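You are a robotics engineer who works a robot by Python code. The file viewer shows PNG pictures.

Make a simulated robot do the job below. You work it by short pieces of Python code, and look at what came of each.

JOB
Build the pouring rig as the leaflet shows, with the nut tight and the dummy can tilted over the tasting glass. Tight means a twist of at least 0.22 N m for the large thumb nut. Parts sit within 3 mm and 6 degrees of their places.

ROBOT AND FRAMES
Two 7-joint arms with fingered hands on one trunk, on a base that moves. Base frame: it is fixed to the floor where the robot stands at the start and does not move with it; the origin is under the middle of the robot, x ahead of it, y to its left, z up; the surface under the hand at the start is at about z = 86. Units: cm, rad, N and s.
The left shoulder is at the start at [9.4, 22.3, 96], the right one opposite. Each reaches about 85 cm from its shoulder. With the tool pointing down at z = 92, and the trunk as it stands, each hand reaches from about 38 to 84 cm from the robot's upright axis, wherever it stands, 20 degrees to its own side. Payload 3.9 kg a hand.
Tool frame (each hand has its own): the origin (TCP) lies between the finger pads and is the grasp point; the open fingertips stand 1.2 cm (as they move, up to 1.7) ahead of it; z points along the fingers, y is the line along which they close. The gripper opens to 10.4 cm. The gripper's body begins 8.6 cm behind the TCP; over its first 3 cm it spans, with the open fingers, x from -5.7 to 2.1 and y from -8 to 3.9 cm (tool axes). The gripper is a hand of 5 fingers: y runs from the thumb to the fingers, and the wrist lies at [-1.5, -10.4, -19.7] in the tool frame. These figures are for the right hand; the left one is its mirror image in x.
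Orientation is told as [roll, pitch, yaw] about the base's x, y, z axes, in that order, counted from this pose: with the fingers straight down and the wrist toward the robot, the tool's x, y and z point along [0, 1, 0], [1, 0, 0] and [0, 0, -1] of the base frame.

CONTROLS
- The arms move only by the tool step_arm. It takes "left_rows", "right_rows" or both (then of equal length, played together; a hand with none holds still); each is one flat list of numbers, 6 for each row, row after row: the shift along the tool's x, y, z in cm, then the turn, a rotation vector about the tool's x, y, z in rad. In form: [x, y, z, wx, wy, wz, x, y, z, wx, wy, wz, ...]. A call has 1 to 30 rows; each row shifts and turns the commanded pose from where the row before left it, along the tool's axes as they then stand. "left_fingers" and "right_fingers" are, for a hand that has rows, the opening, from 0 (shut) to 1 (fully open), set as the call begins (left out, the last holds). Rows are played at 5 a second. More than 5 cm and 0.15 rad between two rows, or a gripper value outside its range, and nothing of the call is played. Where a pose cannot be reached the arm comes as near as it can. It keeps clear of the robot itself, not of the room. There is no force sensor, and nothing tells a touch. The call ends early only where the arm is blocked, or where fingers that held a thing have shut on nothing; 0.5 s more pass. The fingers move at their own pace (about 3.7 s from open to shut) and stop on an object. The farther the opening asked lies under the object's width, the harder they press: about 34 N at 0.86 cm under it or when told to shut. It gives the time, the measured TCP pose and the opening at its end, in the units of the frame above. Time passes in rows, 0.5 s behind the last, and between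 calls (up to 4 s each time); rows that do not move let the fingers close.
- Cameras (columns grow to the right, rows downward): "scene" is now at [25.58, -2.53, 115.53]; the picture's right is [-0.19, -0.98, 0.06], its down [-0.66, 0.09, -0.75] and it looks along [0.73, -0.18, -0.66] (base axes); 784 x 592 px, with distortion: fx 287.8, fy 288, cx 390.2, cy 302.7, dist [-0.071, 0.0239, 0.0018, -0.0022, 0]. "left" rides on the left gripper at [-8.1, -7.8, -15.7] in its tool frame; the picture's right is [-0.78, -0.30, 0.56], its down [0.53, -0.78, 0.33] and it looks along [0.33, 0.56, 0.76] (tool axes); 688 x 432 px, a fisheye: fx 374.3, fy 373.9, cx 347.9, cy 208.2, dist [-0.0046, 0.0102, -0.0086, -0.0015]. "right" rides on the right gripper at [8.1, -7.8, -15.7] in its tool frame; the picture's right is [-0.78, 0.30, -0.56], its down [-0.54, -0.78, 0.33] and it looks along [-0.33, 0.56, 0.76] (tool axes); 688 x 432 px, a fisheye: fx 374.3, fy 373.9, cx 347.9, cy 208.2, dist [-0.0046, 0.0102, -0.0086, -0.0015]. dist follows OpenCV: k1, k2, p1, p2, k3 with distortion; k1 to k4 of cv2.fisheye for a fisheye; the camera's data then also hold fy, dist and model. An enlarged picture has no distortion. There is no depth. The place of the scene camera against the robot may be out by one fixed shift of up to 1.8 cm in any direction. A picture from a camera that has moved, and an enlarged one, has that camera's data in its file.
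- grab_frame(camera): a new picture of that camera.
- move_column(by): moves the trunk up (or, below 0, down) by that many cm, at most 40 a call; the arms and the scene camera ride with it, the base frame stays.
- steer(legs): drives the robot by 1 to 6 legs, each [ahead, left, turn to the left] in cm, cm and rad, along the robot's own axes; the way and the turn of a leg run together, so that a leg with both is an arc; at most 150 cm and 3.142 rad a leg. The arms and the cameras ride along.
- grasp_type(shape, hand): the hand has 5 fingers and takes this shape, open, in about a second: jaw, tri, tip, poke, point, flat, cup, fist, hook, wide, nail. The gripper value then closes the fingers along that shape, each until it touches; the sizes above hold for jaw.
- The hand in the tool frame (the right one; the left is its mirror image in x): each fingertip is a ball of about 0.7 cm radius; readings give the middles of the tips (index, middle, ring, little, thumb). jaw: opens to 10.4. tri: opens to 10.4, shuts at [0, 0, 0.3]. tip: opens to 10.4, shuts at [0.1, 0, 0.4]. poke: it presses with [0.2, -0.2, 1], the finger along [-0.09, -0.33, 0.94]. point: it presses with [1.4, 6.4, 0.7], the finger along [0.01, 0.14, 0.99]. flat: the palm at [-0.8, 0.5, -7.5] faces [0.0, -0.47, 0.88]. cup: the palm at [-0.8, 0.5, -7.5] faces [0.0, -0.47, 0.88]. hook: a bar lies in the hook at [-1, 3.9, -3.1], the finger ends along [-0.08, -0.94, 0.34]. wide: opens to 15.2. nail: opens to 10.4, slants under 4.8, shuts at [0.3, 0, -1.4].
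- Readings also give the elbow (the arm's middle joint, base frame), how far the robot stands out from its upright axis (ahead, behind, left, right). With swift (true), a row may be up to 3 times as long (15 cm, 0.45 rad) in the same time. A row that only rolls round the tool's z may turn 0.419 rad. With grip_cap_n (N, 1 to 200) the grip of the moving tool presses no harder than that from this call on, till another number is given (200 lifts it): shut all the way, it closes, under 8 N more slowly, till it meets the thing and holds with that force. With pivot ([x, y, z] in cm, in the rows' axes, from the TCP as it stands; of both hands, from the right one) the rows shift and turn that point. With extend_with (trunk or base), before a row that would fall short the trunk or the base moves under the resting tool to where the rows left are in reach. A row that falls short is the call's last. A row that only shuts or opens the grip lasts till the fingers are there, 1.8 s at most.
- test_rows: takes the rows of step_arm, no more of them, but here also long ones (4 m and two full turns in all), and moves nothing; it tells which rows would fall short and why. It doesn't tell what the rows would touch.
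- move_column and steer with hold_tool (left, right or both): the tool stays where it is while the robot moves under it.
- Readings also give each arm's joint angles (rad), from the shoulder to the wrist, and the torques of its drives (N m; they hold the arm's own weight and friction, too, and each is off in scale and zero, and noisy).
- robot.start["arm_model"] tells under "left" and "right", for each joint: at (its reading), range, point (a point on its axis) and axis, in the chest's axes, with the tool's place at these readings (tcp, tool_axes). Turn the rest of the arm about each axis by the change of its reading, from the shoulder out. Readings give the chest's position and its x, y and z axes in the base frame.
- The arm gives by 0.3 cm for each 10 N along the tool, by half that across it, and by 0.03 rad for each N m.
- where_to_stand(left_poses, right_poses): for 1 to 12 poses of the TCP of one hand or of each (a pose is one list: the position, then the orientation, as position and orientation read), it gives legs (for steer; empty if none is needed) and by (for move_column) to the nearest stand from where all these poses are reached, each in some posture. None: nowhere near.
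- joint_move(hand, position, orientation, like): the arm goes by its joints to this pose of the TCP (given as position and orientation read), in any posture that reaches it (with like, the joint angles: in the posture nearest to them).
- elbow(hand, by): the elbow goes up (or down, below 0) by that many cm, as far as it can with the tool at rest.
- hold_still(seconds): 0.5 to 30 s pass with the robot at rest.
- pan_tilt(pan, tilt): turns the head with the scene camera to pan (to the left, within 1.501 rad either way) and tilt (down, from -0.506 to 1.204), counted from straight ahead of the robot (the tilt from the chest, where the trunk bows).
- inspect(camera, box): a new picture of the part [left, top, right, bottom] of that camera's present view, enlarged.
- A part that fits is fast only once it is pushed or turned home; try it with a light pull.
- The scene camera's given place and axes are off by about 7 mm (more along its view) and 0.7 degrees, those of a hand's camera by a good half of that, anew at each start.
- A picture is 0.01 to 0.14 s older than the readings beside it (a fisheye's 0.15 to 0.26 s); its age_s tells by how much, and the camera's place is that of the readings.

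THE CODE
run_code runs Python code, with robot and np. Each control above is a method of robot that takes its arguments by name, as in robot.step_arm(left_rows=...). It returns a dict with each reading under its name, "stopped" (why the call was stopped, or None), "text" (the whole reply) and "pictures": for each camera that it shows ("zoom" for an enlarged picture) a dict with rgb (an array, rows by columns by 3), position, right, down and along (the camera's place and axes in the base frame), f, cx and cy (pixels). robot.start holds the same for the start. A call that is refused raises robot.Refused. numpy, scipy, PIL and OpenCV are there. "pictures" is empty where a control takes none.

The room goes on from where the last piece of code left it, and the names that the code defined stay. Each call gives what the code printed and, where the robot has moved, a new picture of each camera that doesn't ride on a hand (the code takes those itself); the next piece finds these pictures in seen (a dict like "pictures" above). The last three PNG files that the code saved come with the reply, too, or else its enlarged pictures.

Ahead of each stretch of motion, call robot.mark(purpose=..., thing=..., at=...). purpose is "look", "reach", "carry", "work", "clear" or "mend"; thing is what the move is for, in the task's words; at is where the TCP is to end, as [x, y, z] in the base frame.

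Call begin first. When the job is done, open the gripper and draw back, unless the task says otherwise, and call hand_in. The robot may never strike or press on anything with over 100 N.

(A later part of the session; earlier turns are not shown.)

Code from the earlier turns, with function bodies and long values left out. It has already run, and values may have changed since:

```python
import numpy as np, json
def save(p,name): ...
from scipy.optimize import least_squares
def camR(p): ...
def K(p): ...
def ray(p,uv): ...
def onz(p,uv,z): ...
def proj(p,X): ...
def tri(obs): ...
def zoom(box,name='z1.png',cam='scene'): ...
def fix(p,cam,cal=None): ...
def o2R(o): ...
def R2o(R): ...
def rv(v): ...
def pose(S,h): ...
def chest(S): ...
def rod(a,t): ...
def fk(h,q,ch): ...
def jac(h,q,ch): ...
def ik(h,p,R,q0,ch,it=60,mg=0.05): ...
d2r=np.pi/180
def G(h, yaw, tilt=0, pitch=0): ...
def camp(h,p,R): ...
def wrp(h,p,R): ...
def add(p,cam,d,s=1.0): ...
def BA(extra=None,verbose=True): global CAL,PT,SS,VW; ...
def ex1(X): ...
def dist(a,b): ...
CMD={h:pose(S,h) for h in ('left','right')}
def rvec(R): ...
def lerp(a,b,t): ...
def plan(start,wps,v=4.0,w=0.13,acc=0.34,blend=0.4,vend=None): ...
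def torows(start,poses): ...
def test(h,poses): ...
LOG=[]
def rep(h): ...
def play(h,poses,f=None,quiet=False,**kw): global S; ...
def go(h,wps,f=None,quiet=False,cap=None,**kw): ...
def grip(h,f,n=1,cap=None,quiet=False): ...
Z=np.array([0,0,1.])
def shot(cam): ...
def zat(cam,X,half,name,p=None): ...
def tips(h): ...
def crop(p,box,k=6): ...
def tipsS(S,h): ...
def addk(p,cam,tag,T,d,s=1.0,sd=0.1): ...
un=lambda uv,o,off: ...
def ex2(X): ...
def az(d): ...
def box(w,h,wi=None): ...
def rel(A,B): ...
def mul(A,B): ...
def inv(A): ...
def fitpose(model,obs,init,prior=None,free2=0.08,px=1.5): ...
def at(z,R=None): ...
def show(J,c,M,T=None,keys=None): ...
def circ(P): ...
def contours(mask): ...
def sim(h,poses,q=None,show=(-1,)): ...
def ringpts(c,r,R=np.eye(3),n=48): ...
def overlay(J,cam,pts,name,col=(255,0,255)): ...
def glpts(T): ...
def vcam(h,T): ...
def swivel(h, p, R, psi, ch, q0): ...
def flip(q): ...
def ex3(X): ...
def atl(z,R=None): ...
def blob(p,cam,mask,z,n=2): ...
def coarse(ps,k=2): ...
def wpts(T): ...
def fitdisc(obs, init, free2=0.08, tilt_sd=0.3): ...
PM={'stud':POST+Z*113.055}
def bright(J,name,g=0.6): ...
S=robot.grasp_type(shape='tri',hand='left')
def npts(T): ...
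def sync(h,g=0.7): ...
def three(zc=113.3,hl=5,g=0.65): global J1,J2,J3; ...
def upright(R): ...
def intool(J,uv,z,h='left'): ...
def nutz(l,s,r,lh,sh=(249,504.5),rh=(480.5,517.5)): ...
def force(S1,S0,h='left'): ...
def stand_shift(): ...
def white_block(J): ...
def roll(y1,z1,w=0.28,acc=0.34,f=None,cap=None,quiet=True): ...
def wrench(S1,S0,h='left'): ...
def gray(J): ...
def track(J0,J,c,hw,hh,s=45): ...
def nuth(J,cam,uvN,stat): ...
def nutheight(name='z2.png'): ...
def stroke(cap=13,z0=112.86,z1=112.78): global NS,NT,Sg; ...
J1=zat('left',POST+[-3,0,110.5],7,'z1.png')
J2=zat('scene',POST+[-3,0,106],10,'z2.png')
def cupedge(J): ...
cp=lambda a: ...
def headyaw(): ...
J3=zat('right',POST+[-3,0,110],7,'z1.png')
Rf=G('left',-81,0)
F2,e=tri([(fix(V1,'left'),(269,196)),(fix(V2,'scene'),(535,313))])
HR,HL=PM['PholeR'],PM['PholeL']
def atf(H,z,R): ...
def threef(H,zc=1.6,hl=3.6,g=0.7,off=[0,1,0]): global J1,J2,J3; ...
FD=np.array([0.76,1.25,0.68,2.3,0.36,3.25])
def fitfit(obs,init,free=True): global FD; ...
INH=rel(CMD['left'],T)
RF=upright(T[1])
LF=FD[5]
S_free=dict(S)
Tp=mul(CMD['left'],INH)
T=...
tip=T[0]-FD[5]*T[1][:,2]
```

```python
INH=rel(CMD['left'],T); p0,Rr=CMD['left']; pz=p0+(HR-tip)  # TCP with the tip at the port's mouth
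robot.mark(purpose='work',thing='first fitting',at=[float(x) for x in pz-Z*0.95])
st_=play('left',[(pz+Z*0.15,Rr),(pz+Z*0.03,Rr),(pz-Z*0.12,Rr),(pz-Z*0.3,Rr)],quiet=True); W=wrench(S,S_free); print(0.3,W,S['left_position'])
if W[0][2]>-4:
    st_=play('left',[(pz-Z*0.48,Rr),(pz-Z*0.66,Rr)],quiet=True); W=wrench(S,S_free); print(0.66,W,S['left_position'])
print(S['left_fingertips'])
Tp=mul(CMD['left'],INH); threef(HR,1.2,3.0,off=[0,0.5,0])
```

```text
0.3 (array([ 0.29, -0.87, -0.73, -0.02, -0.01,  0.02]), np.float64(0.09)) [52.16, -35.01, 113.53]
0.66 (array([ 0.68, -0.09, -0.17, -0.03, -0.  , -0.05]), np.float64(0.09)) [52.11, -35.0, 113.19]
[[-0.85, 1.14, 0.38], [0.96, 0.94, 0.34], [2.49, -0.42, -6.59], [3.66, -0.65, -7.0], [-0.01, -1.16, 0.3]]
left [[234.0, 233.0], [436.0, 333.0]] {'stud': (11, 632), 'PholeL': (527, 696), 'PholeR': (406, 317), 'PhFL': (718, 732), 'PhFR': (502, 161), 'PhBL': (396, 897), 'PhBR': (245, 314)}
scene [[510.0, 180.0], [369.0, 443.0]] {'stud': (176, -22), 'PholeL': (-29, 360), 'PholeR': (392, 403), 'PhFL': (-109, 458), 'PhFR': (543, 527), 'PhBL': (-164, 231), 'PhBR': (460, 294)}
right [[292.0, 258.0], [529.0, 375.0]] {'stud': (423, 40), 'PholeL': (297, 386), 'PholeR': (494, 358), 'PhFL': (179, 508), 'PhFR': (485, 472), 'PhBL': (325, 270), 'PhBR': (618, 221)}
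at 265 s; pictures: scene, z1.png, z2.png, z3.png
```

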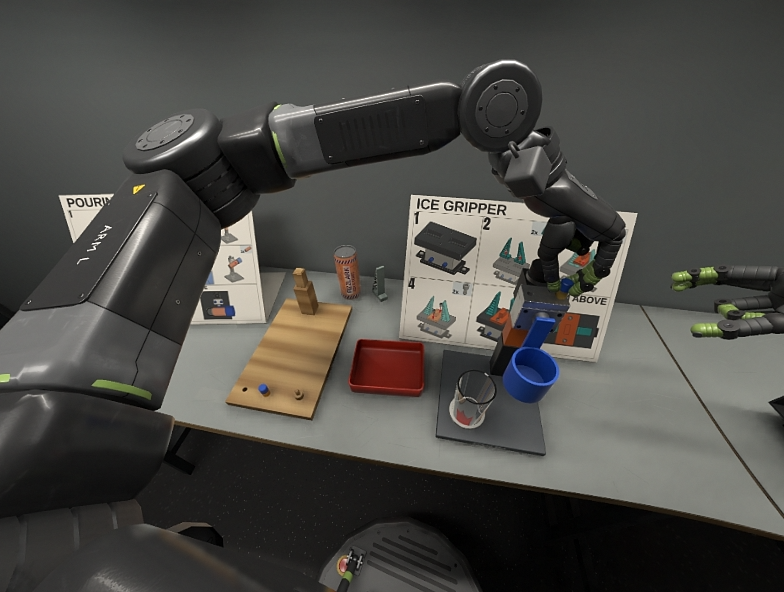

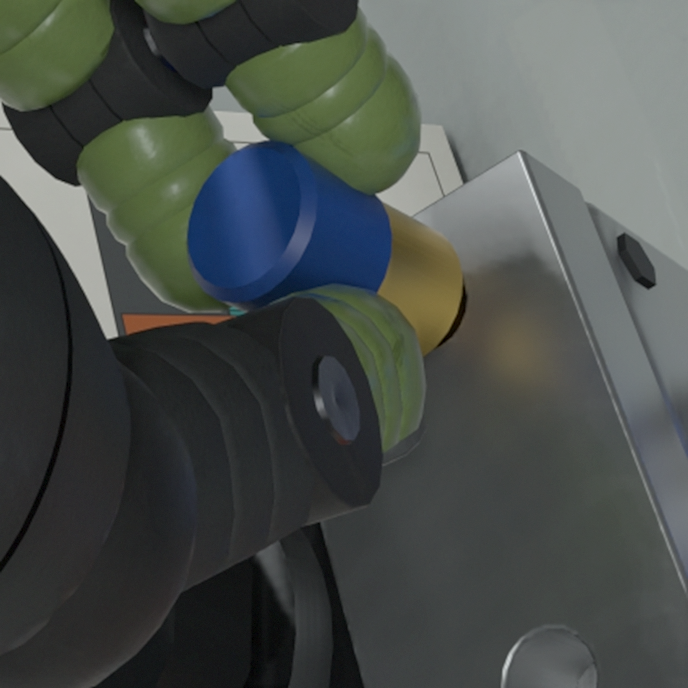

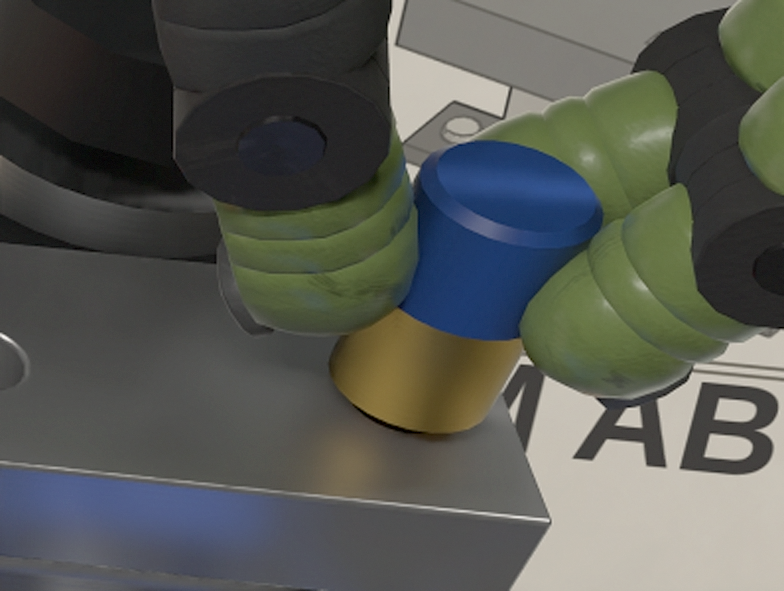

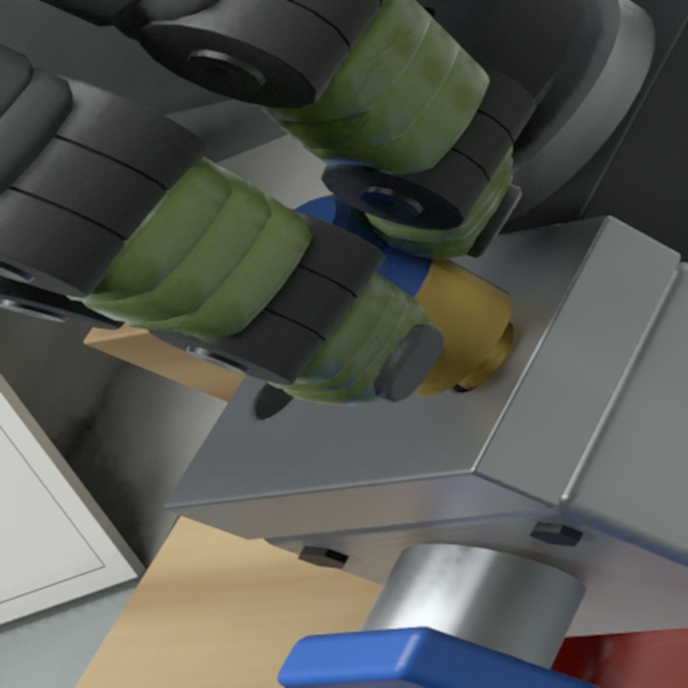

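```python
for d in (1.0,1.25,1.5,1.7):
    st_=play('left',[(pz-Z*d,Rr)],f=0,quiet=True,grip_cap_n=22); W=wrench(S,S_free); print(d,W,S['left_position'],S['left_grip_width'])
    if st_ or W[0][2]<-13: break
print(S['left_fingertips'])
Tp=(HR+Z*2.45,np.eye(3)); threef(HR,1.2,3.0,off=[0,0.5,0])
```

```text
1.0 (array([ 0.27, -1.02, -4.18,  0.01, -0.03,  0.04]), np.float64(0.09)) [52.26, -35.05, 113.0] 0.52
1.25 (array([ 0.97, -0.86, -5.16, -0.02, -0.  , -0.05]), np.float64(0.09)) [52.26, -35.07, 112.95] 0.53
1.5 (array([ 0.94, -1.71, -8.51, -0.02, -0.03,  0.07]), np.float64(0.09)) [52.03, -34.94, 112.95] 0.53
1.7 (array([  0.66,  -2.01, -11.54,  -0.01,  -0.04,   0.08]), np.float64(0.09)) [52.03, -34.95, 112.92] 0.54
[[-0.85, 1.14, 0.38], [0.89, 0.81, 0.25], [2.49, -0.42, -6.59], [3.66, -0.65, -7.0], [-0.04, -0.97, 0.35]]
left [[254.0, 235.0], [453.0, 343.0]] {'stud': (8, 635), 'PholeL': (527, 700), 'PholeR': (408, 318), 'PhFL': (718, 736), 'PhFR': (504, 161), 'PhBL': (394, 903), 'PhBR': (246, 315)}
scene [[508.0, 207.0], [363.0, 463.0]] {'stud': (181, -22), 'PholeL': (-23, 359), 'PholeR': (397, 403), 'PhFL': (-103, 457), 'PhFR': (547, 526), 'PhBL': (-158, 231), 'PhBR': (464, 294)}
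right [[310.0, 276.0], [546.0, 387.0]] {'stud': (422, 41), 'PholeL': (295, 390), 'PholeR': (492, 362), 'PhFL': (175, 513), 'PhFR': (483, 477), 'PhBL': (323, 273), 'PhBR': (618, 224)}
at 267 s; pictures: scene, z1.png, z2.png, z3.png
```

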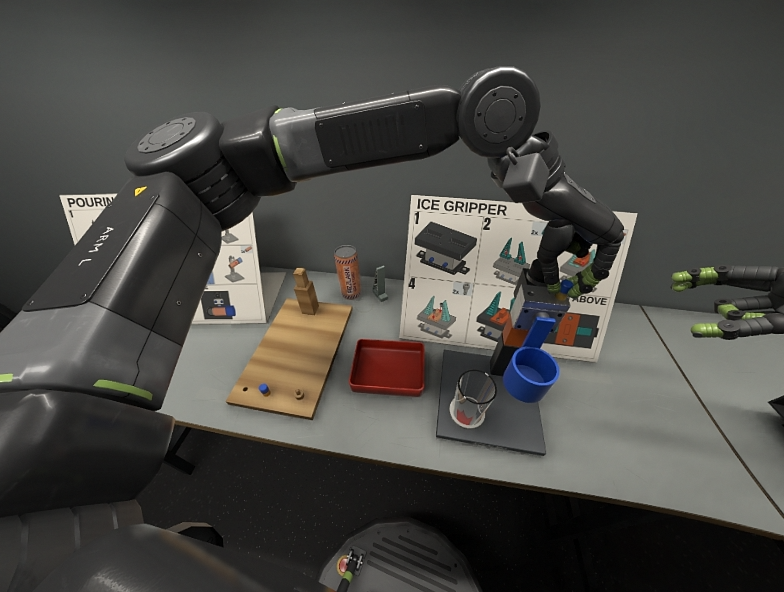

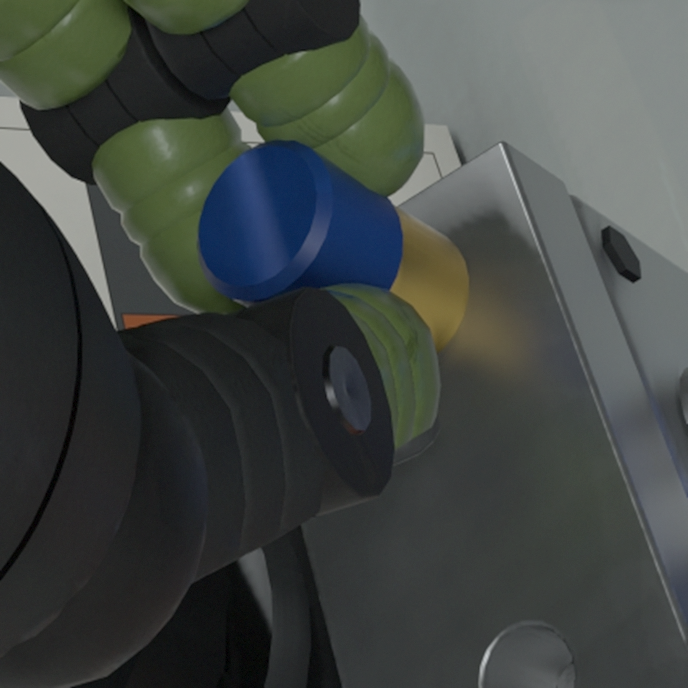

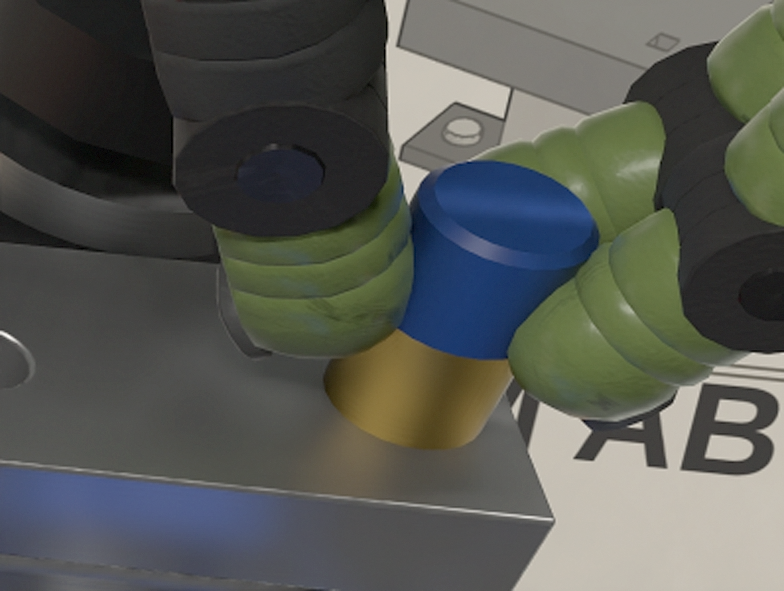

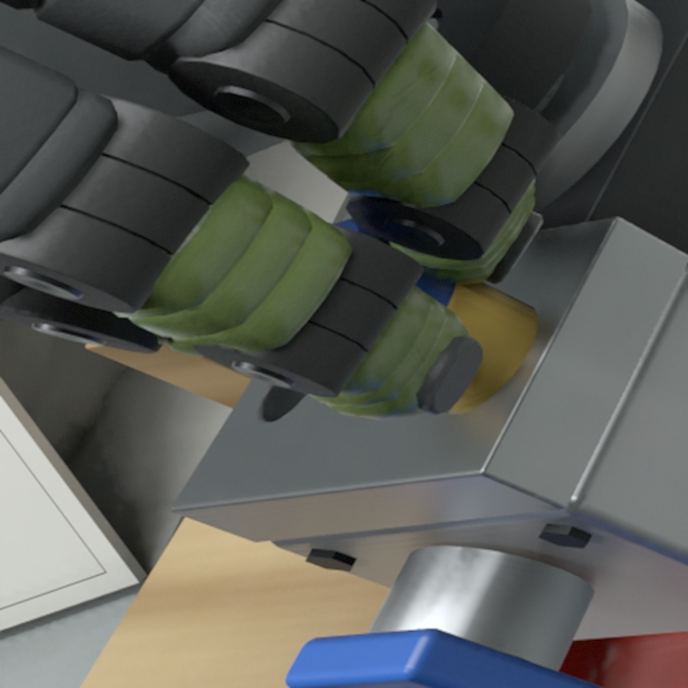

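```python
import inspect as _ins
robot.mark(purpose='work',thing='first fitting (light pull to check the fit)',at=(pz-0.65*Z).tolist())
play('left',[(pz-1.3*Z,Rr),(pz-0.9*Z,Rr),(pz-0.65*Z,Rr),(pz-0.65*Z,Rr)])
print(wrench(S,S_free))
Tp=(HR+Z*2.43,np.eye(3))
threef(HR)
```

```text
left t 268.3 pos [ 51.92 -34.9  113.07] err [-0.284  0.121 -0.269] rot err [ 5.  3. -4.] w 0.56 stopped None
  q [1.871, 0.412, -1.497, 1.669, 1.95, -0.967, -0.148] tq [15.3, 0.92, 8.18, -2.54, -0.38, 1.67, 0.19] elbow [41.51, 6.05, 126.36]
(array([ 2.84, -1.52,  2.85, -0.02, -0.02, -0.  ]), np.float64(0.09))
left [[288.0, 219.0], [444.0, 303.0]] {'stud': (90, 539), 'PholeL': (508, 589), 'PholeR': (408, 284), 'PhFL': (662, 618), 'PhFR': (485, 157), 'PhBL': (402, 752), 'PhBR': (277, 282)}
scene [[517.0, 265.0], [398.0, 474.0]] {'stud': (249, 75), 'PholeL': (82, 388), 'PholeR': (426, 424), 'PhFL': (16, 468), 'PhFR': (550, 525), 'PhBL': (-29, 283), 'PhBR': (481, 334)}
right [[378.0, 293.0], [569.0, 381.0]] {'stud': (468, 103), 'PholeL': (366, 383), 'PholeR': (524, 360), 'PhFL': (269, 482), 'PhFR': (517, 453), 'PhBL': (389, 289), 'PhBR': (626, 249)}
at 268 s; pictures: scene, z1.png, z2.png, z3.png
```

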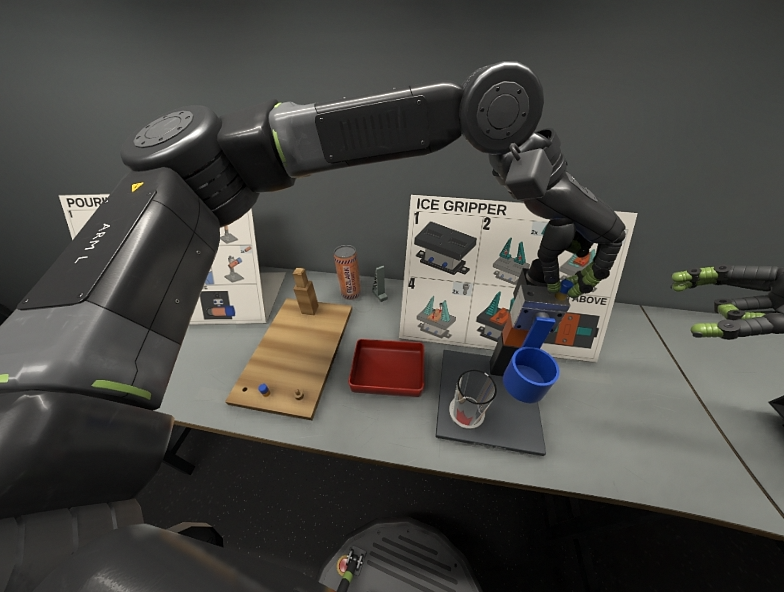

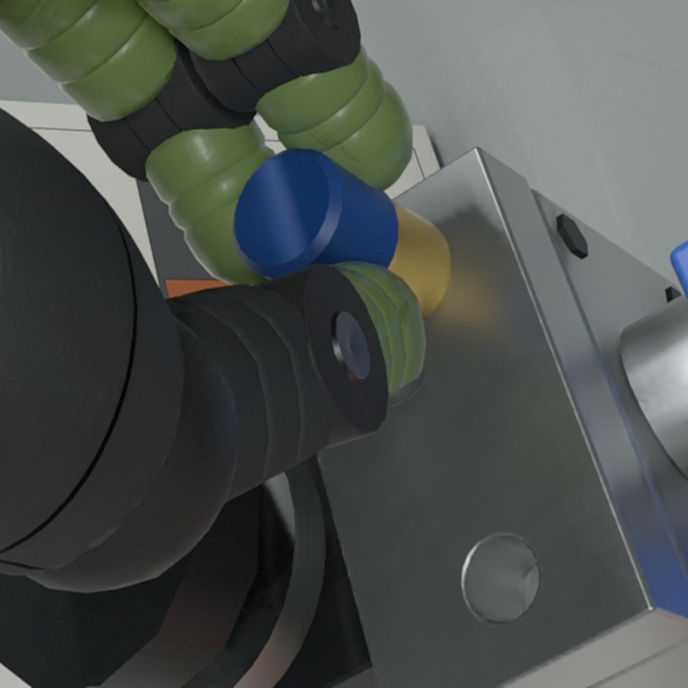

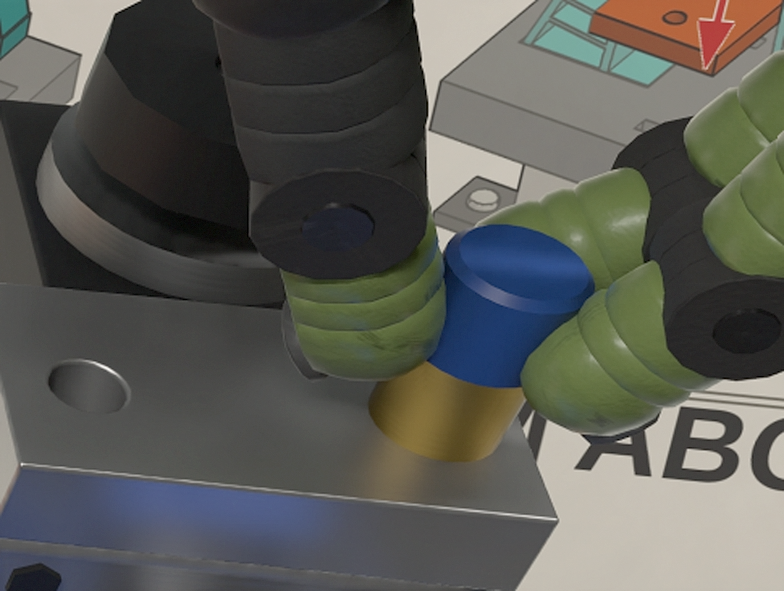

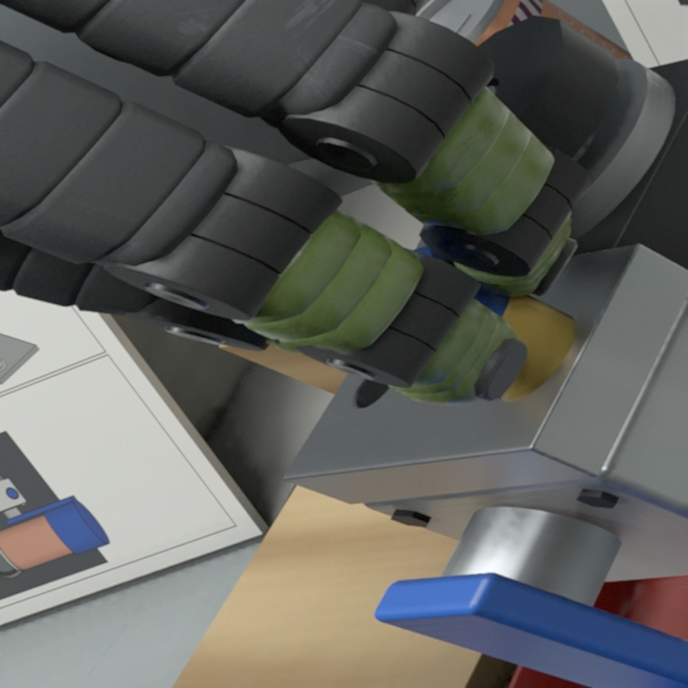

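```python
for h,c,s in LOG[-16:]:
    print(h,c[0].round(2),R2o(c[1]).round(2) if hasattr(R2o(c[1]),'round') else np.round(R2o(c[1]),2),s['left_position'],s['left_grip_width'],s['left_joint angles'],s['t'])
print(Rf,F2,INH)
Jz=zat('scene',np.array(F2)-Z*1.0,3.0,'z1.png')
print(proj(fix(Jz,'scene'),[F2,np.array(F2)-Z*2.28]))
Jc=zat('scene',[67,4.5,92],9.0,'z2.png')
```

```text
left [ 51.58 -33.44 109.82] [ 0.56  0.   -1.39] [51.54, -33.53, 109.75] 4.57 [1.902, 0.4, -1.557, 2.058, 1.178, -1.072, 0.265] 243.9
left [ 51.59 -33.5  109.82] [ 0.56 -0.   -1.35] [51.59, -33.62, 109.73] 4.56 [1.908, 0.386, -1.56, 2.061, 1.15, -1.096, 0.312] 244.6
left [ 51.59 -33.5  109.82] [ 0.56 -0.   -1.35] [51.59, -33.41, 109.68] 7.6 [1.908, 0.382, -1.564, 2.059, 1.148, -1.103, 0.323] 246.1
left [35.26 12.15 92.37] [ 0.    0.   -1.41] [35.19, 12.23, 92.28] 7.52 [1.471, 1.82, -1.669, 2.03, 2.149, -1.168, -1.398] 250.9
left [35.34 12.   89.45] [ 0.    0.   -1.41] [35.05, 12.1, 89.33] 2.75 [1.429, 1.794, -1.731, 2.012, 2.14, -1.08, -1.449] 254.4
left [35.34 12.   89.45] [ 0.    0.   -1.41] [35.03, 12.14, 89.33] 0.68 [1.429, 1.794, -1.731, 2.014, 2.136, -1.082, -1.447] 256.3
left [35.37 11.81 92.05] [ 0.    0.   -1.41] [35.25, 11.93, 92.02] 0.73 [1.506, 1.819, -1.709, 2.039, 2.135, -1.161, -1.388] 257.7
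left [ 52.19 -34.95 114.77] [-0.01 -0.15 -1.41] [52.2, -34.87, 114.67] 0.74 [1.874, 0.429, -1.464, 1.674, 1.957, -0.969, -0.15] 262.5
left [ 52.15 -35.11 114.24] [-0.01 -0.12 -1.41] [52.05, -35.1, 114.22] 0.74 [1.878, 0.41, -1.473, 1.658, 1.958, -0.988, -0.145] 263.6
left [ 52.2  -35.02 113.69] [-0.01 -0.12 -1.41] [52.16, -35.01, 113.53] 0.74 [1.868, 0.412, -1.477, 1.663, 1.948, -0.979, -0.147] 264.7
left [ 52.2  -35.02 113.33] [-0.01 -0.12 -1.41] [52.11, -35.0, 113.19] 0.59 [1.861, 0.414, -1.48, 1.669, 1.941, -0.974, -0.145] 265.5
left [ 52.2  -35.02 112.99] [-0.01 -0.12 -1.41] [52.26, -35.05, 113.0] 0.52 [1.857, 0.417, -1.482, 1.674, 1.936, -0.967, -0.143] 266.1
left [ 52.2  -35.02 112.74] [-0.01 -0.12 -1.41] [52.26, -35.07, 112.95] 0.53 [1.855, 0.415, -1.482, 1.674, 1.934, -0.969, -0.145] 266.5
left [ 52.2  -35.02 112.49] [-0.01 -0.12 -1.41] [52.03, -34.94, 112.95] 0.53 [1.854, 0.415, -1.482, 1.674, 1.932, -0.965, -0.145] 266.9
left [ 52.2  -35.02 112.29] [-0.01 -0.12 -1.41] [52.03, -34.95, 112.92] 0.54 [1.852, 0.417, -1.482, 1.676, 1.929, -0.962, -0.145] 267.3
left [ 52.2  -35.02 113.34] [-0.01 -0.12 -1.41] [51.92, -34.9, 113.07] 0.56 [1.871, 0.412, -1.497, 1.669, 1.95, -0.967, -0.148] 268.3
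[[ 0.988  0.156  0.   ]
 [ 0.156 -0.988  0.   ]
 [ 0.     0.    -1.   ]] [36.093  7.715 89.679] (array([ 0.018,  0.237, -0.471]), array([[ 0.986,  0.166,  0.008],
       [ 0.164, -0.98 ,  0.11 ],
       [ 0.026, -0.107, -0.994]]))
[[367.73  258.735]
 [427.28  348.418]]
at 268 s; pictures: z1.png, z2.png
```

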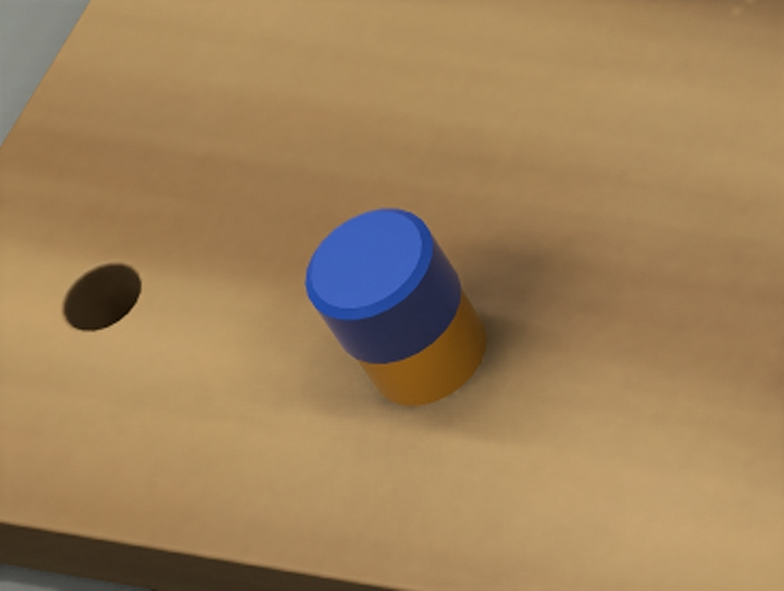

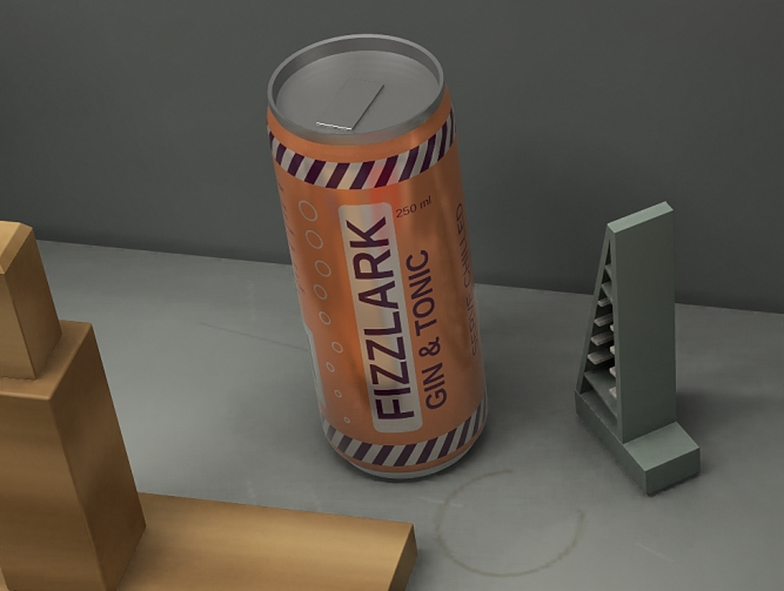

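```python
q=fix(Jz,'scene')
print('F1 hole',onz(q,(102,297),87.4),'F2 top',onz(q,(367,259),89.68))
qc=fix(Jc,'scene')
from scipy.optimize import least_squares
top=[(268,92),(290,57),(325,39),(370,33),(410,44),(436,64),(444,88)]
bot=[(345,466),(365,477),(395,483),(425,480),(455,466)]
sl=[(267,120),(279,195),(292,270),(306,355),(318,420)]; sr=[(456,120),(465,200),(474,290),(484,380),(488,415)]
def edge_res(q,c,r,uvs,R=np.eye(3)):
    P=proj(q,ringpts(c,r,R,180)); cc=P.mean(0); out=[]
    for u in uvs:
        u=np.array(u,float); i=np.argmin(((P-u)**2).sum(1)); tg=P[(i+1)%180]-P[i-1]; nn=np.array([tg[1],-tg[0]])/np.linalg.norm(tg); nn*=np.sign(nn@(P[i]-cc)); out.append((u-P[i])@nn)
    return out
def rayd(q,uv):
    d=np.array(q['along'])+np.array(q['right'])*(uv[0]-q['cx'])/q['f']+np.array(q['down'])*(uv[1]-q['cy'])/q.get('fy',q['f']); return d/np.linalg.norm(d)
def sil_res(q,c,n,r,uvs):
    out=[]
    for u in uvs:
        d=rayd(q,u); m=np.cross(d,n); m/=np.linalg.norm(m); dist=abs((c-q['position'])@m); out.append((dist-r)*q['f']/np.linalg.norm(c-q['position']))
    return out
def rs(x):
    c=np.array([x[0],x[1],0])
    return edge_res(qc,c+Z*x[2],x[3],top)+edge_res(qc,c+Z*86,x[4],bot)+sil_res(qc,c+Z*92,Z,x[5],sl+sr)
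s=least_squares(rs,[67,4.5,98,2.4,2.4,2.65]); print(s.x,s.fun.round(1))
CAN=s.x.copy()
pg=np.array([F2[0],F2[1],89.45])-0.3*az(-81)
pn=pz-0.95*Z+[-0.1,0.05,0]
P1=plan((pn,Rr),[(pn+Z*6,Rf),([44,-14,111],Rf),(pg+Z*7,Rf),(pg+Z*1.6,Rf)],v=4.2)
r=test('left',[(pn,Rr)]+P1); o=sim('left',P1,show=range(0,len(P1),3)); print(len(P1),[p.round(1).tolist() for p,R in P1])
```

```text
F1 hole [35.301 12.133 87.4  ] F2 top [36.087  7.721 89.68 ]
[67.448  4.943 99.34   2.472  2.451  2.671] [-1.3 -0.3  1.7  2.1 -1.5 -2.2  2.5  0.3 -0.1  0.3  0.4 -1.  -2.6 -0.9  0.   1.8  1.9  1.1  0.9 -0.5 -0.9 -1. ]
18 rows: every row is in reach
left fingertips at the last pose, as now bent (base frame): [[35.3, 6.8, 90.6], [37.1, 7.4, 90.7], [38.4, 8.8, 97.6], [39.5, 9.2, 98.0], [35.9, 9.0, 90.7]]
0 q [ 1.9   0.39 -1.49  1.63  1.97 -1.01 -0.15] err 0.0 elbow [ 41.   5. 127.] wrist [ 52. -23. 133.]
3 q [ 1.97  0.55 -1.47  1.76  2.03 -1.15 -0.15] err 0.0 elbow [ 39.  10. 129.] wrist [ 49. -17. 136.]
6 q [ 1.9   0.92 -1.46  2.05  2.05 -1.16 -0.25] err 0.0 elbow [ 32.  20. 125.] wrist [ 45.  -7. 132.]
9 q [ 1.79  1.3  -1.48  2.21  2.08 -1.18 -0.51] err 0.0 elbow [ 22.  26. 120.] wrist [ 41.   3. 126.]
12 q [ 1.67  1.63 -1.57  2.22  2.1  -1.2  -0.91] err 0.0 elbow [ 12.  28. 118.] wrist [ 38.  13. 120.]
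15 q [ 1.55  1.76 -1.74  2.12  2.09 -1.11 -1.25] err 0.0 elbow [  8.  27. 118.] wrist [ 36.  19. 112.]
17 [[52.1, -35.0, 114.4], [52.1, -34.9, 117.1], [50.7, -31.3, 117.4], [49.3, -27.8, 116.3], [48.0, -24.3, 114.9], [46.6, -20.8, 113.6], [45.3, -17.3, 112.1], [44.0, -14.0, 110.4], [42.8, -10.6, 108.5], [41.6, -7.4, 106.6], [40.5, -4.2, 104.5], [39.3, -1.0, 102.4], [38.2, 2.2, 100.2], [37.1, 5.2, 97.9], [36.1, 7.8, 95.1], [36.0, 8.0, 92.4], [36.0, 8.0, 91.0]]
at 268 s; pictures: scene
```

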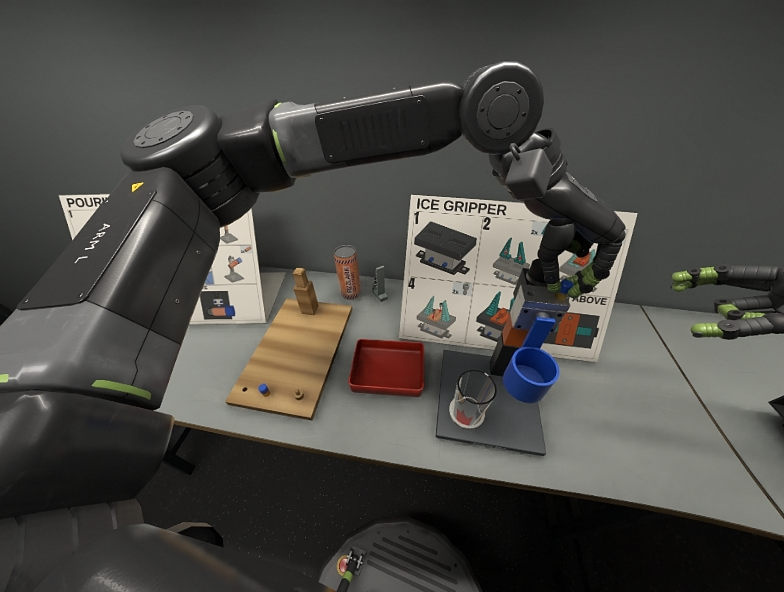

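```python
robot.mark(purpose='clear',thing='first fitting',at=(pn+Z*4).tolist())
play('left',[(pn,Rr)]*3,f=0.27)
pgc=pg+[0.17,-0.07,0]
robot.mark(purpose='reach',thing='second fitting',at=pgc.tolist())
go('left',[(pn+Z*6.5,Rf),([44,-14,111],Rf),(pgc+Z*8,Rf),(pgc,Rf)],v=4.2,vend=0.17)
Ja=zat('left',np.array(F2)-Z*0.5,3.5,'z1.png'); Jb=zat('scene',np.array(F2)-Z*0.5,3.5,'z2.png'); Jd=zat('scene',HR+[0,1.5,1],4.5,'z3.png')
print(tips('left').round(2))
```

```text
left t 269.3 pos [ 51.93 -34.96 113.01] err [-0.174  0.011 -0.029] rot err [ 4. -0. -0.] w 2.21 stopped None
  q [1.871, 0.417, -1.497, 1.679, 1.944, -0.96, -0.143] tq [14.09, 0.44, 6.65, -1.02, 0.08, 0.84, 0.22] elbow [42.04, 5.97, 126.28]
left t 274.1 pos [35.99  7.95 89.43] err [-0.226  0.009 -0.02 ] rot err [ 1. -1. -0.] w 2.7 stopped None
  q [1.529, 1.742, -1.815, 2.103, 2.061, -1.025, -1.297] tq [2.68, 0.4, 5.25, 1.4, 0.47, 0.23, 0.25] elbow [8.18, 27.57, 117.53]
[[35.51  5.73 89.  ]
 [37.22  5.97 88.97]
 [38.28  8.97 95.03]
 [39.43  9.31 95.61]
 [35.66 10.12 89.14]]
at 274 s; pictures: scene, z1.png, z2.png, z3.png
```

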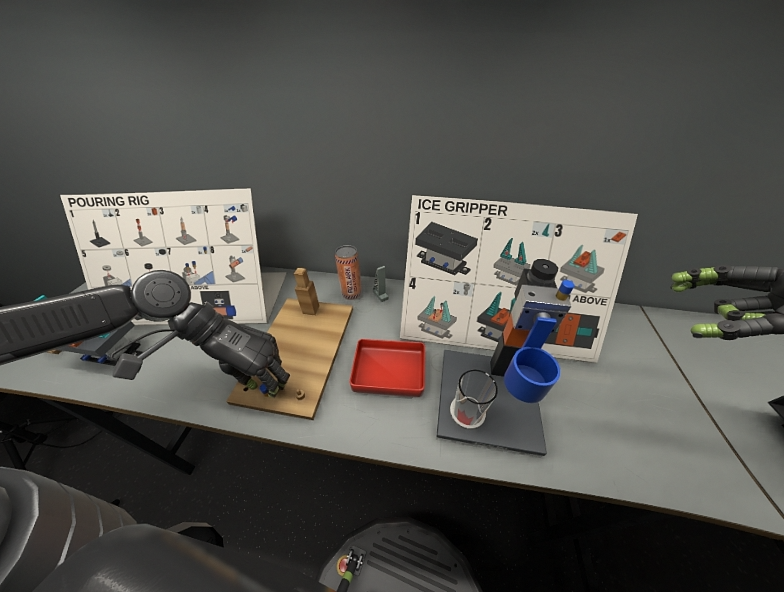

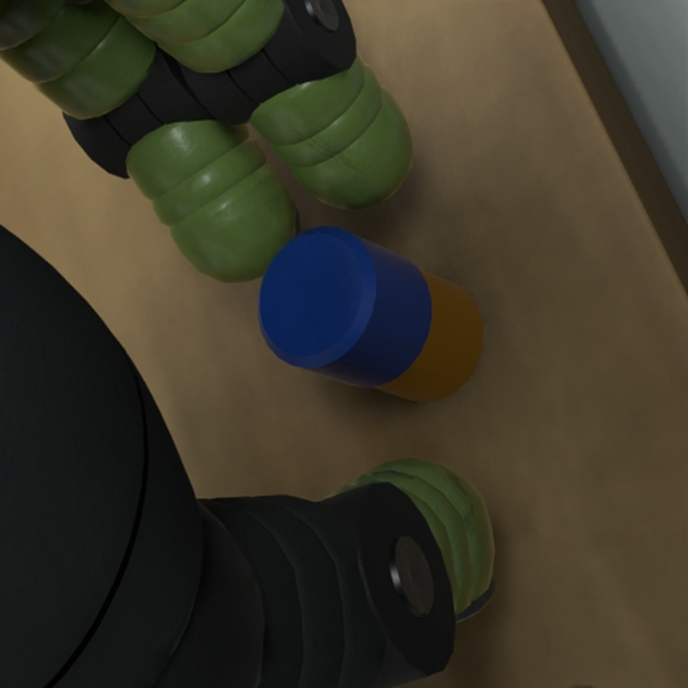

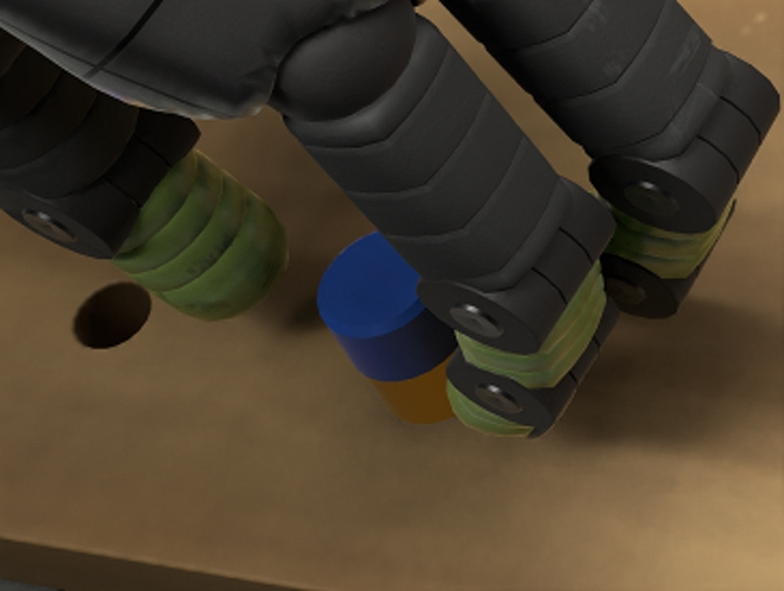

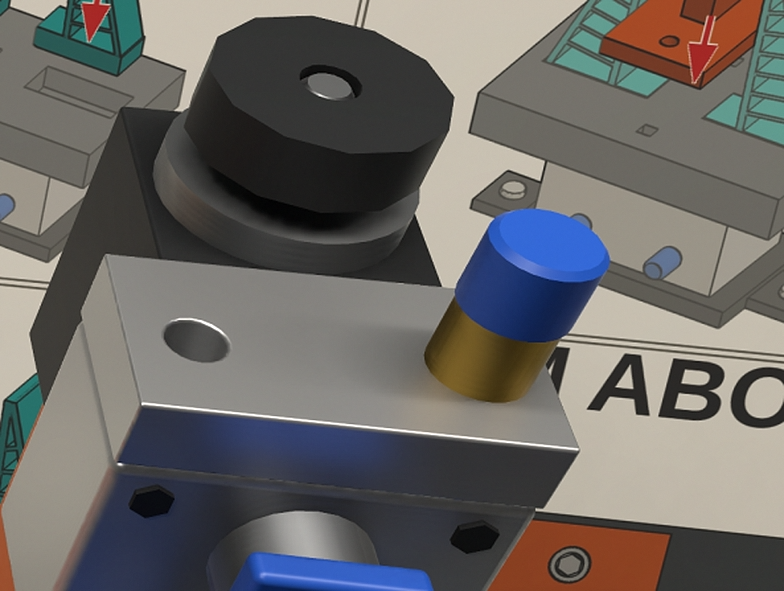

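```python
grip('left',0.0,n=5,cap=14)
Jg=zat('left',np.array(F2)-Z*0.9,3.0,'z3.png')
INH=rel(pose(S,'left'),(np.array(F2),np.eye(3))); print(INH)
robot.mark(purpose='carry',thing='second fitting',at=(HL+Z*2.0).tolist())
p0=CMD['left'][0]
go('left',[(p0+Z*2.8+[-0.1,0,0],Rf)],v=0.9)
Tp=mul(pose(S,'left'),INH)
J1=zat('left',Tp[0]-Z*1.5,3.0,'z1.png'); J2=zat('scene',Tp[0]-Z*1.5,3.0,'z2.png')
for J,c,n in ((J1,'left','z1.png'),(J2,'scene','z2.png')):
    bright(J,n,0.7); print(c,proj(fix(J,c),[Tp[0],Tp[0]-3.3*Tp[1][:,2]]).round(0).tolist())
print(FD)
```

```text
left t 276.6 pos [35.98  7.95 89.42] err [-0.236  0.009 -0.03 ] rot err [ 1. -1. -0.] w 0.5 stopped None
  q [1.529, 1.742, -1.815, 2.103, 2.061, -1.025, -1.297] tq [2.87, 0.7, 5.22, 1.32, 0.56, 0.24, 0.2] elbow [8.18, 27.57, 117.53]
(array([ 0.075,  0.249, -0.259]), array([[ 0.988,  0.156,  0.001],
       [ 0.156, -0.988, -0.001],
       [ 0.001,  0.001, -1.   ]]))
left t 278.3 pos [35.98  8.06 92.18] err [-0.136  0.119 -0.07 ] rot err [ 1.  0. -0.] w 0.31 stopped None
  q [1.555, 1.766, -1.744, 2.128, 2.079, -1.101, -1.248] tq [3.2, 0.75, 5.43, 1.14, 0.66, 0.19, 0.23] elbow [7.67, 27.58, 118.14]
left [[246.0, 295.0], [440.0, 365.0]]
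scene [[355.0, 233.0], [445.0, 371.0]]
[0.745 1.233 0.689 2.451 0.361 3.38 ]
at 278 s; pictures: scene, z3.png, z1.png, z2.png
```

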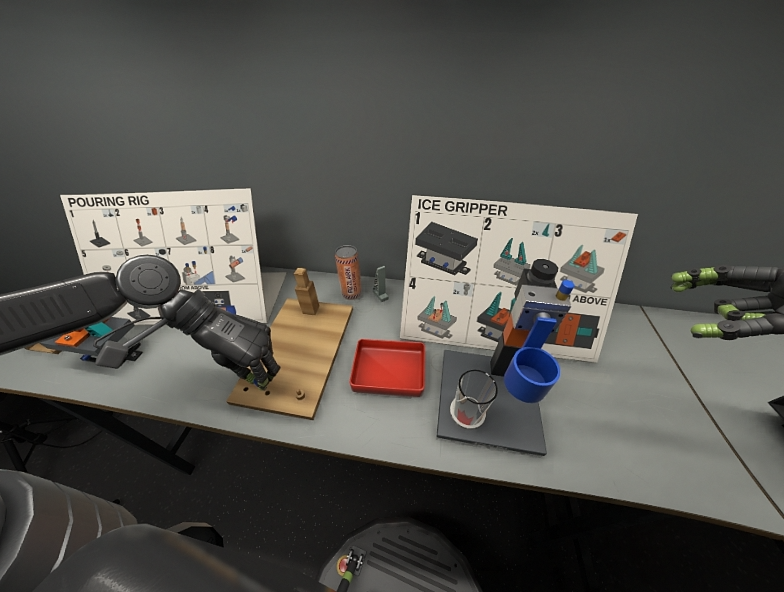

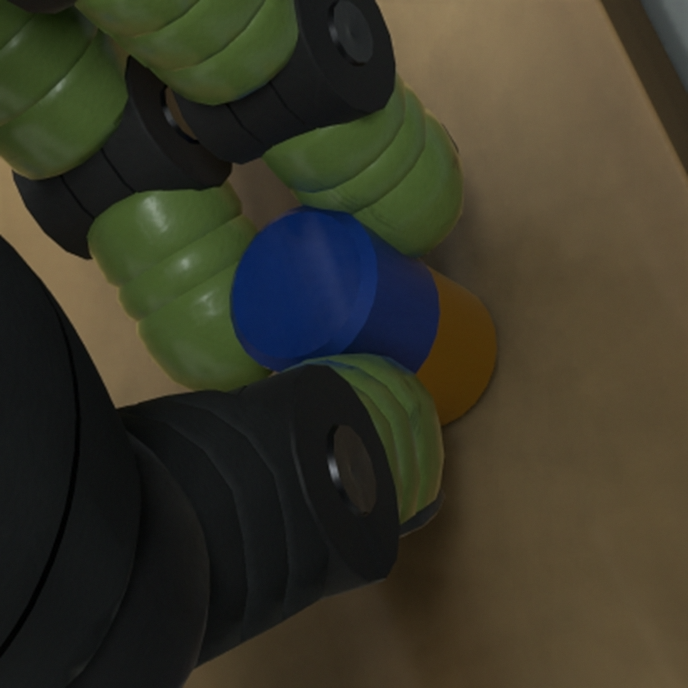

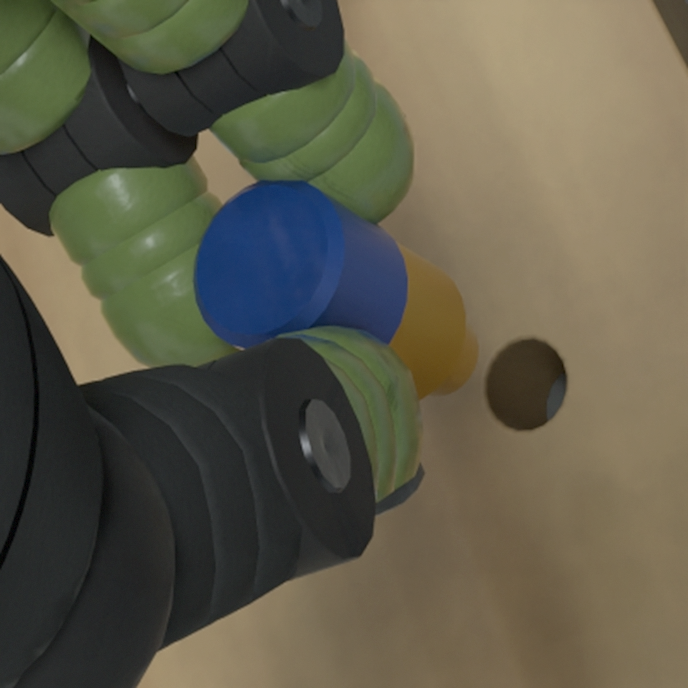

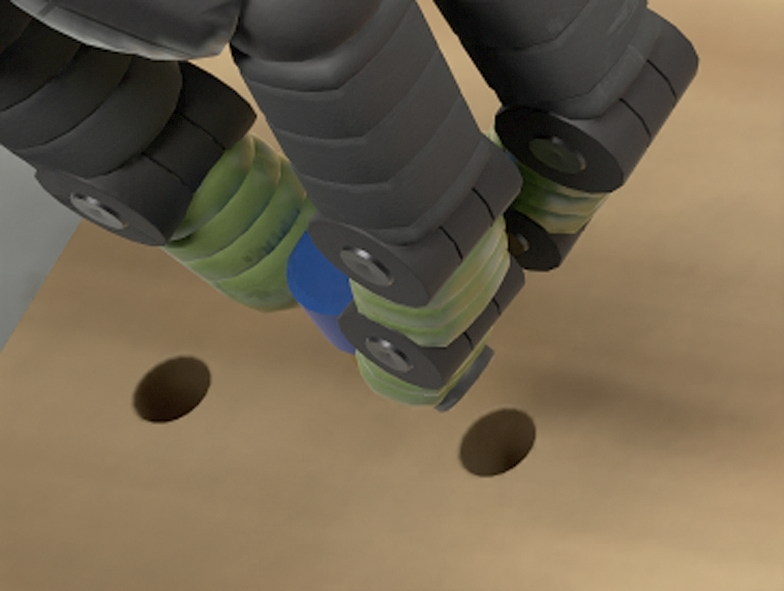

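```python
Tq=fitfit([(J1,'left',dict(top=[(195,280),(205,238),(232,198),(262,183),(205,322),(230,345)],cap=[(396,241),(407,270),(406,305),(392,338)],body=[(455,283),(465,310),(463,345),(447,377),(430,393)],tip=[(477,345),(475,368),(458,390)]),{}),
 (J2,'scene',dict(top=[(287,270),(293,248),(305,232),(292,295)],cap=[(340,350),(352,353)]),{})],Tp,free=False)
print(Tp[0]); INH=rel(pose(S,'left'),Tq); print(INH, S['left_fingertips'])
Ru=upright(Tq[1]); ph,Rh=atf(HL,3.38+0.9,Ru); print(ph,R2o(Rh))
p0=CMD['left'][0]
P2=plan(CMD['left'],[(p0+Z*7+[0.5,-2,0],Rf),([45,-15,113],Rh),(ph+Z*3.0+[-0.6,1.5,0],Rh),(ph,Rh)],v=4.2,vend=0.2)
r=test('left',P2); print([p.round(1).tolist() for p,R in P2])
```

```text
fit [35.801  7.641 92.596] axis [-0.057 -0.038  0.998] dims [0.745 1.233 0.689 2.451 0.36  3.38 ] rms 0.43 max 0.9 offs [-0.02  0.02  0.01  0.02 -0.02 -0.01] sd [0.067 0.066 0.093 0.007 0.007]
[36.093  7.825 92.439]
(array([-0.242,  0.385, -0.416]), array([[ 0.986,  0.155, -0.062],
       [ 0.157, -0.987,  0.028],
       [-0.057, -0.037, -0.998]])) [[-0.97, 1.23, 0.48], [0.94, 0.73, 0.33], [2.42, -0.56, -6.46], [3.7, -0.59, -7.02], [-0.12, -0.96, 0.29]]
[ 51.724 -31.095 114.935] [-0.062 -0.028 -1.413]
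16 rows: every row is in reach
left fingertips at the last pose, as now bent (base frame): [[51.0, -32.4, 114.4], [52.7, -31.7, 114.4], [54.5, -30.0, 121.1], [55.7, -29.7, 121.5], [51.4, -30.1, 114.5]]
[[36.2, 7.6, 93.6], [36.4, 6.8, 96.2], [37.2, 4.6, 99.4], [38.3, 1.7, 101.9], [39.6, -1.5, 104.1], [40.9, -4.7, 106.2], [42.1, -7.9, 108.3], [43.4, -11.1, 110.3], [44.8, -14.4, 112.1], [46.2, -17.8, 113.8], [47.6, -21.3, 115.1], [49.1, -24.9, 116.3], [50.3, -27.8, 117.1], [51.3, -30.0, 117.0], [51.6, -30.7, 115.6], [51.7, -31.1, 114.9]]
at 278 s; pictures: scene
```

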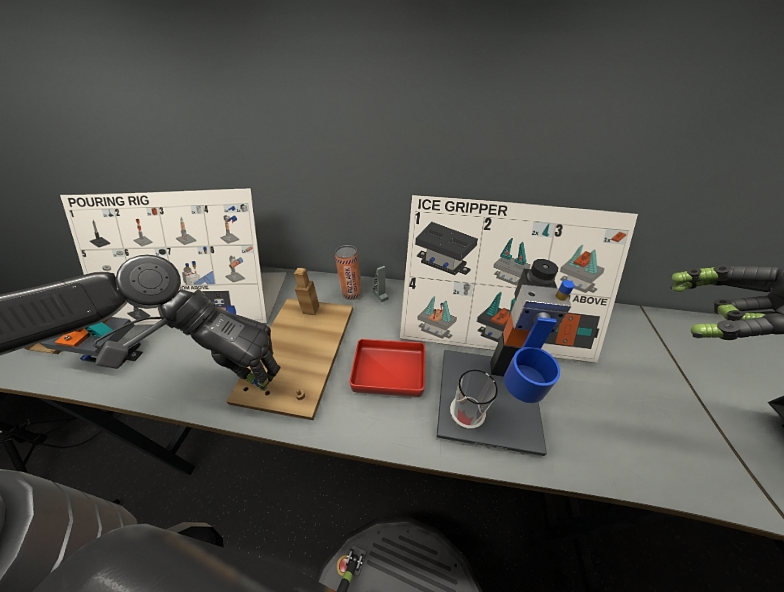

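```python
Ru=rv([0,0,-7*d2r])@upright(Tq[1]); ph,Rh=atf(HL+[-0.1,0,0],3.38+0.8,Ru)
P2=plan(CMD['left'],[(p0+Z*7+[0.5,-2,0],Rf),([45,-15,113],Rh),(ph+Z*3.0+[-0.6,1.5,0],Rh),(ph,Rh)],v=4.2,vend=0.2)
r=test('left',P2)
if r['text'].startswith('every row is in reach'):
    play('left',P2)
    Tp=mul(pose(S,'left'),INH); print(Tp[0])
    threef(HL,off=[0,-1,0])
```

```text
16 rows: every row is in reach
left fingertips at the last pose, as now bent (base frame): [[50.7, -32.4, 114.3], [52.5, -31.8, 114.4], [54.5, -30.4, 121.0], [55.7, -30.2, 121.4], [51.5, -30.2, 114.4]]
left t 282.6 pos [ 51.77 -31.12 114.82] err [ 0.098 -0.003 -0.015] rot err [ 5. -5.  7.] w 0.44 stopped None
  q [1.909, 0.431, -1.489, 1.578, 2.131, -1.157, -0.351] tq [14.61, 0.42, 6.6, -1.31, 0.29, 0.65, 0.25] elbow [41.19, 6.63, 127.32]
[ 51.568 -31.505 115.258]
left [[237.0, 348.0], [394.0, 431.0]] {'stud': (22, 462), 'PholeL': (433, 450), 'PholeR': (298, 198), 'PhFL': (583, 443), 'PhFR': (359, 70), 'PhBL': (349, 613), 'PhBR': (163, 220)}
scene [[378.0, 99.0], [275.0, 320.0]] {'stud': (416, 67), 'PholeL': (250, 378), 'PholeR': (592, 413), 'PhFL': (185, 458), 'PhFR': (715, 514), 'PhBL': (140, 273), 'PhBR': (647, 324)}
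right [[196.0, 238.0], [405.0, 324.0]] {'stud': (556, 75), 'PholeL': (457, 346), 'PholeR': (610, 324), 'PhFL': (363, 442), 'PhFR': (602, 414), 'PhBL': (480, 255), 'PhBR': (708, 216)}
at 283 s; pictures: scene, z1.png, z2.png, z3.png
```

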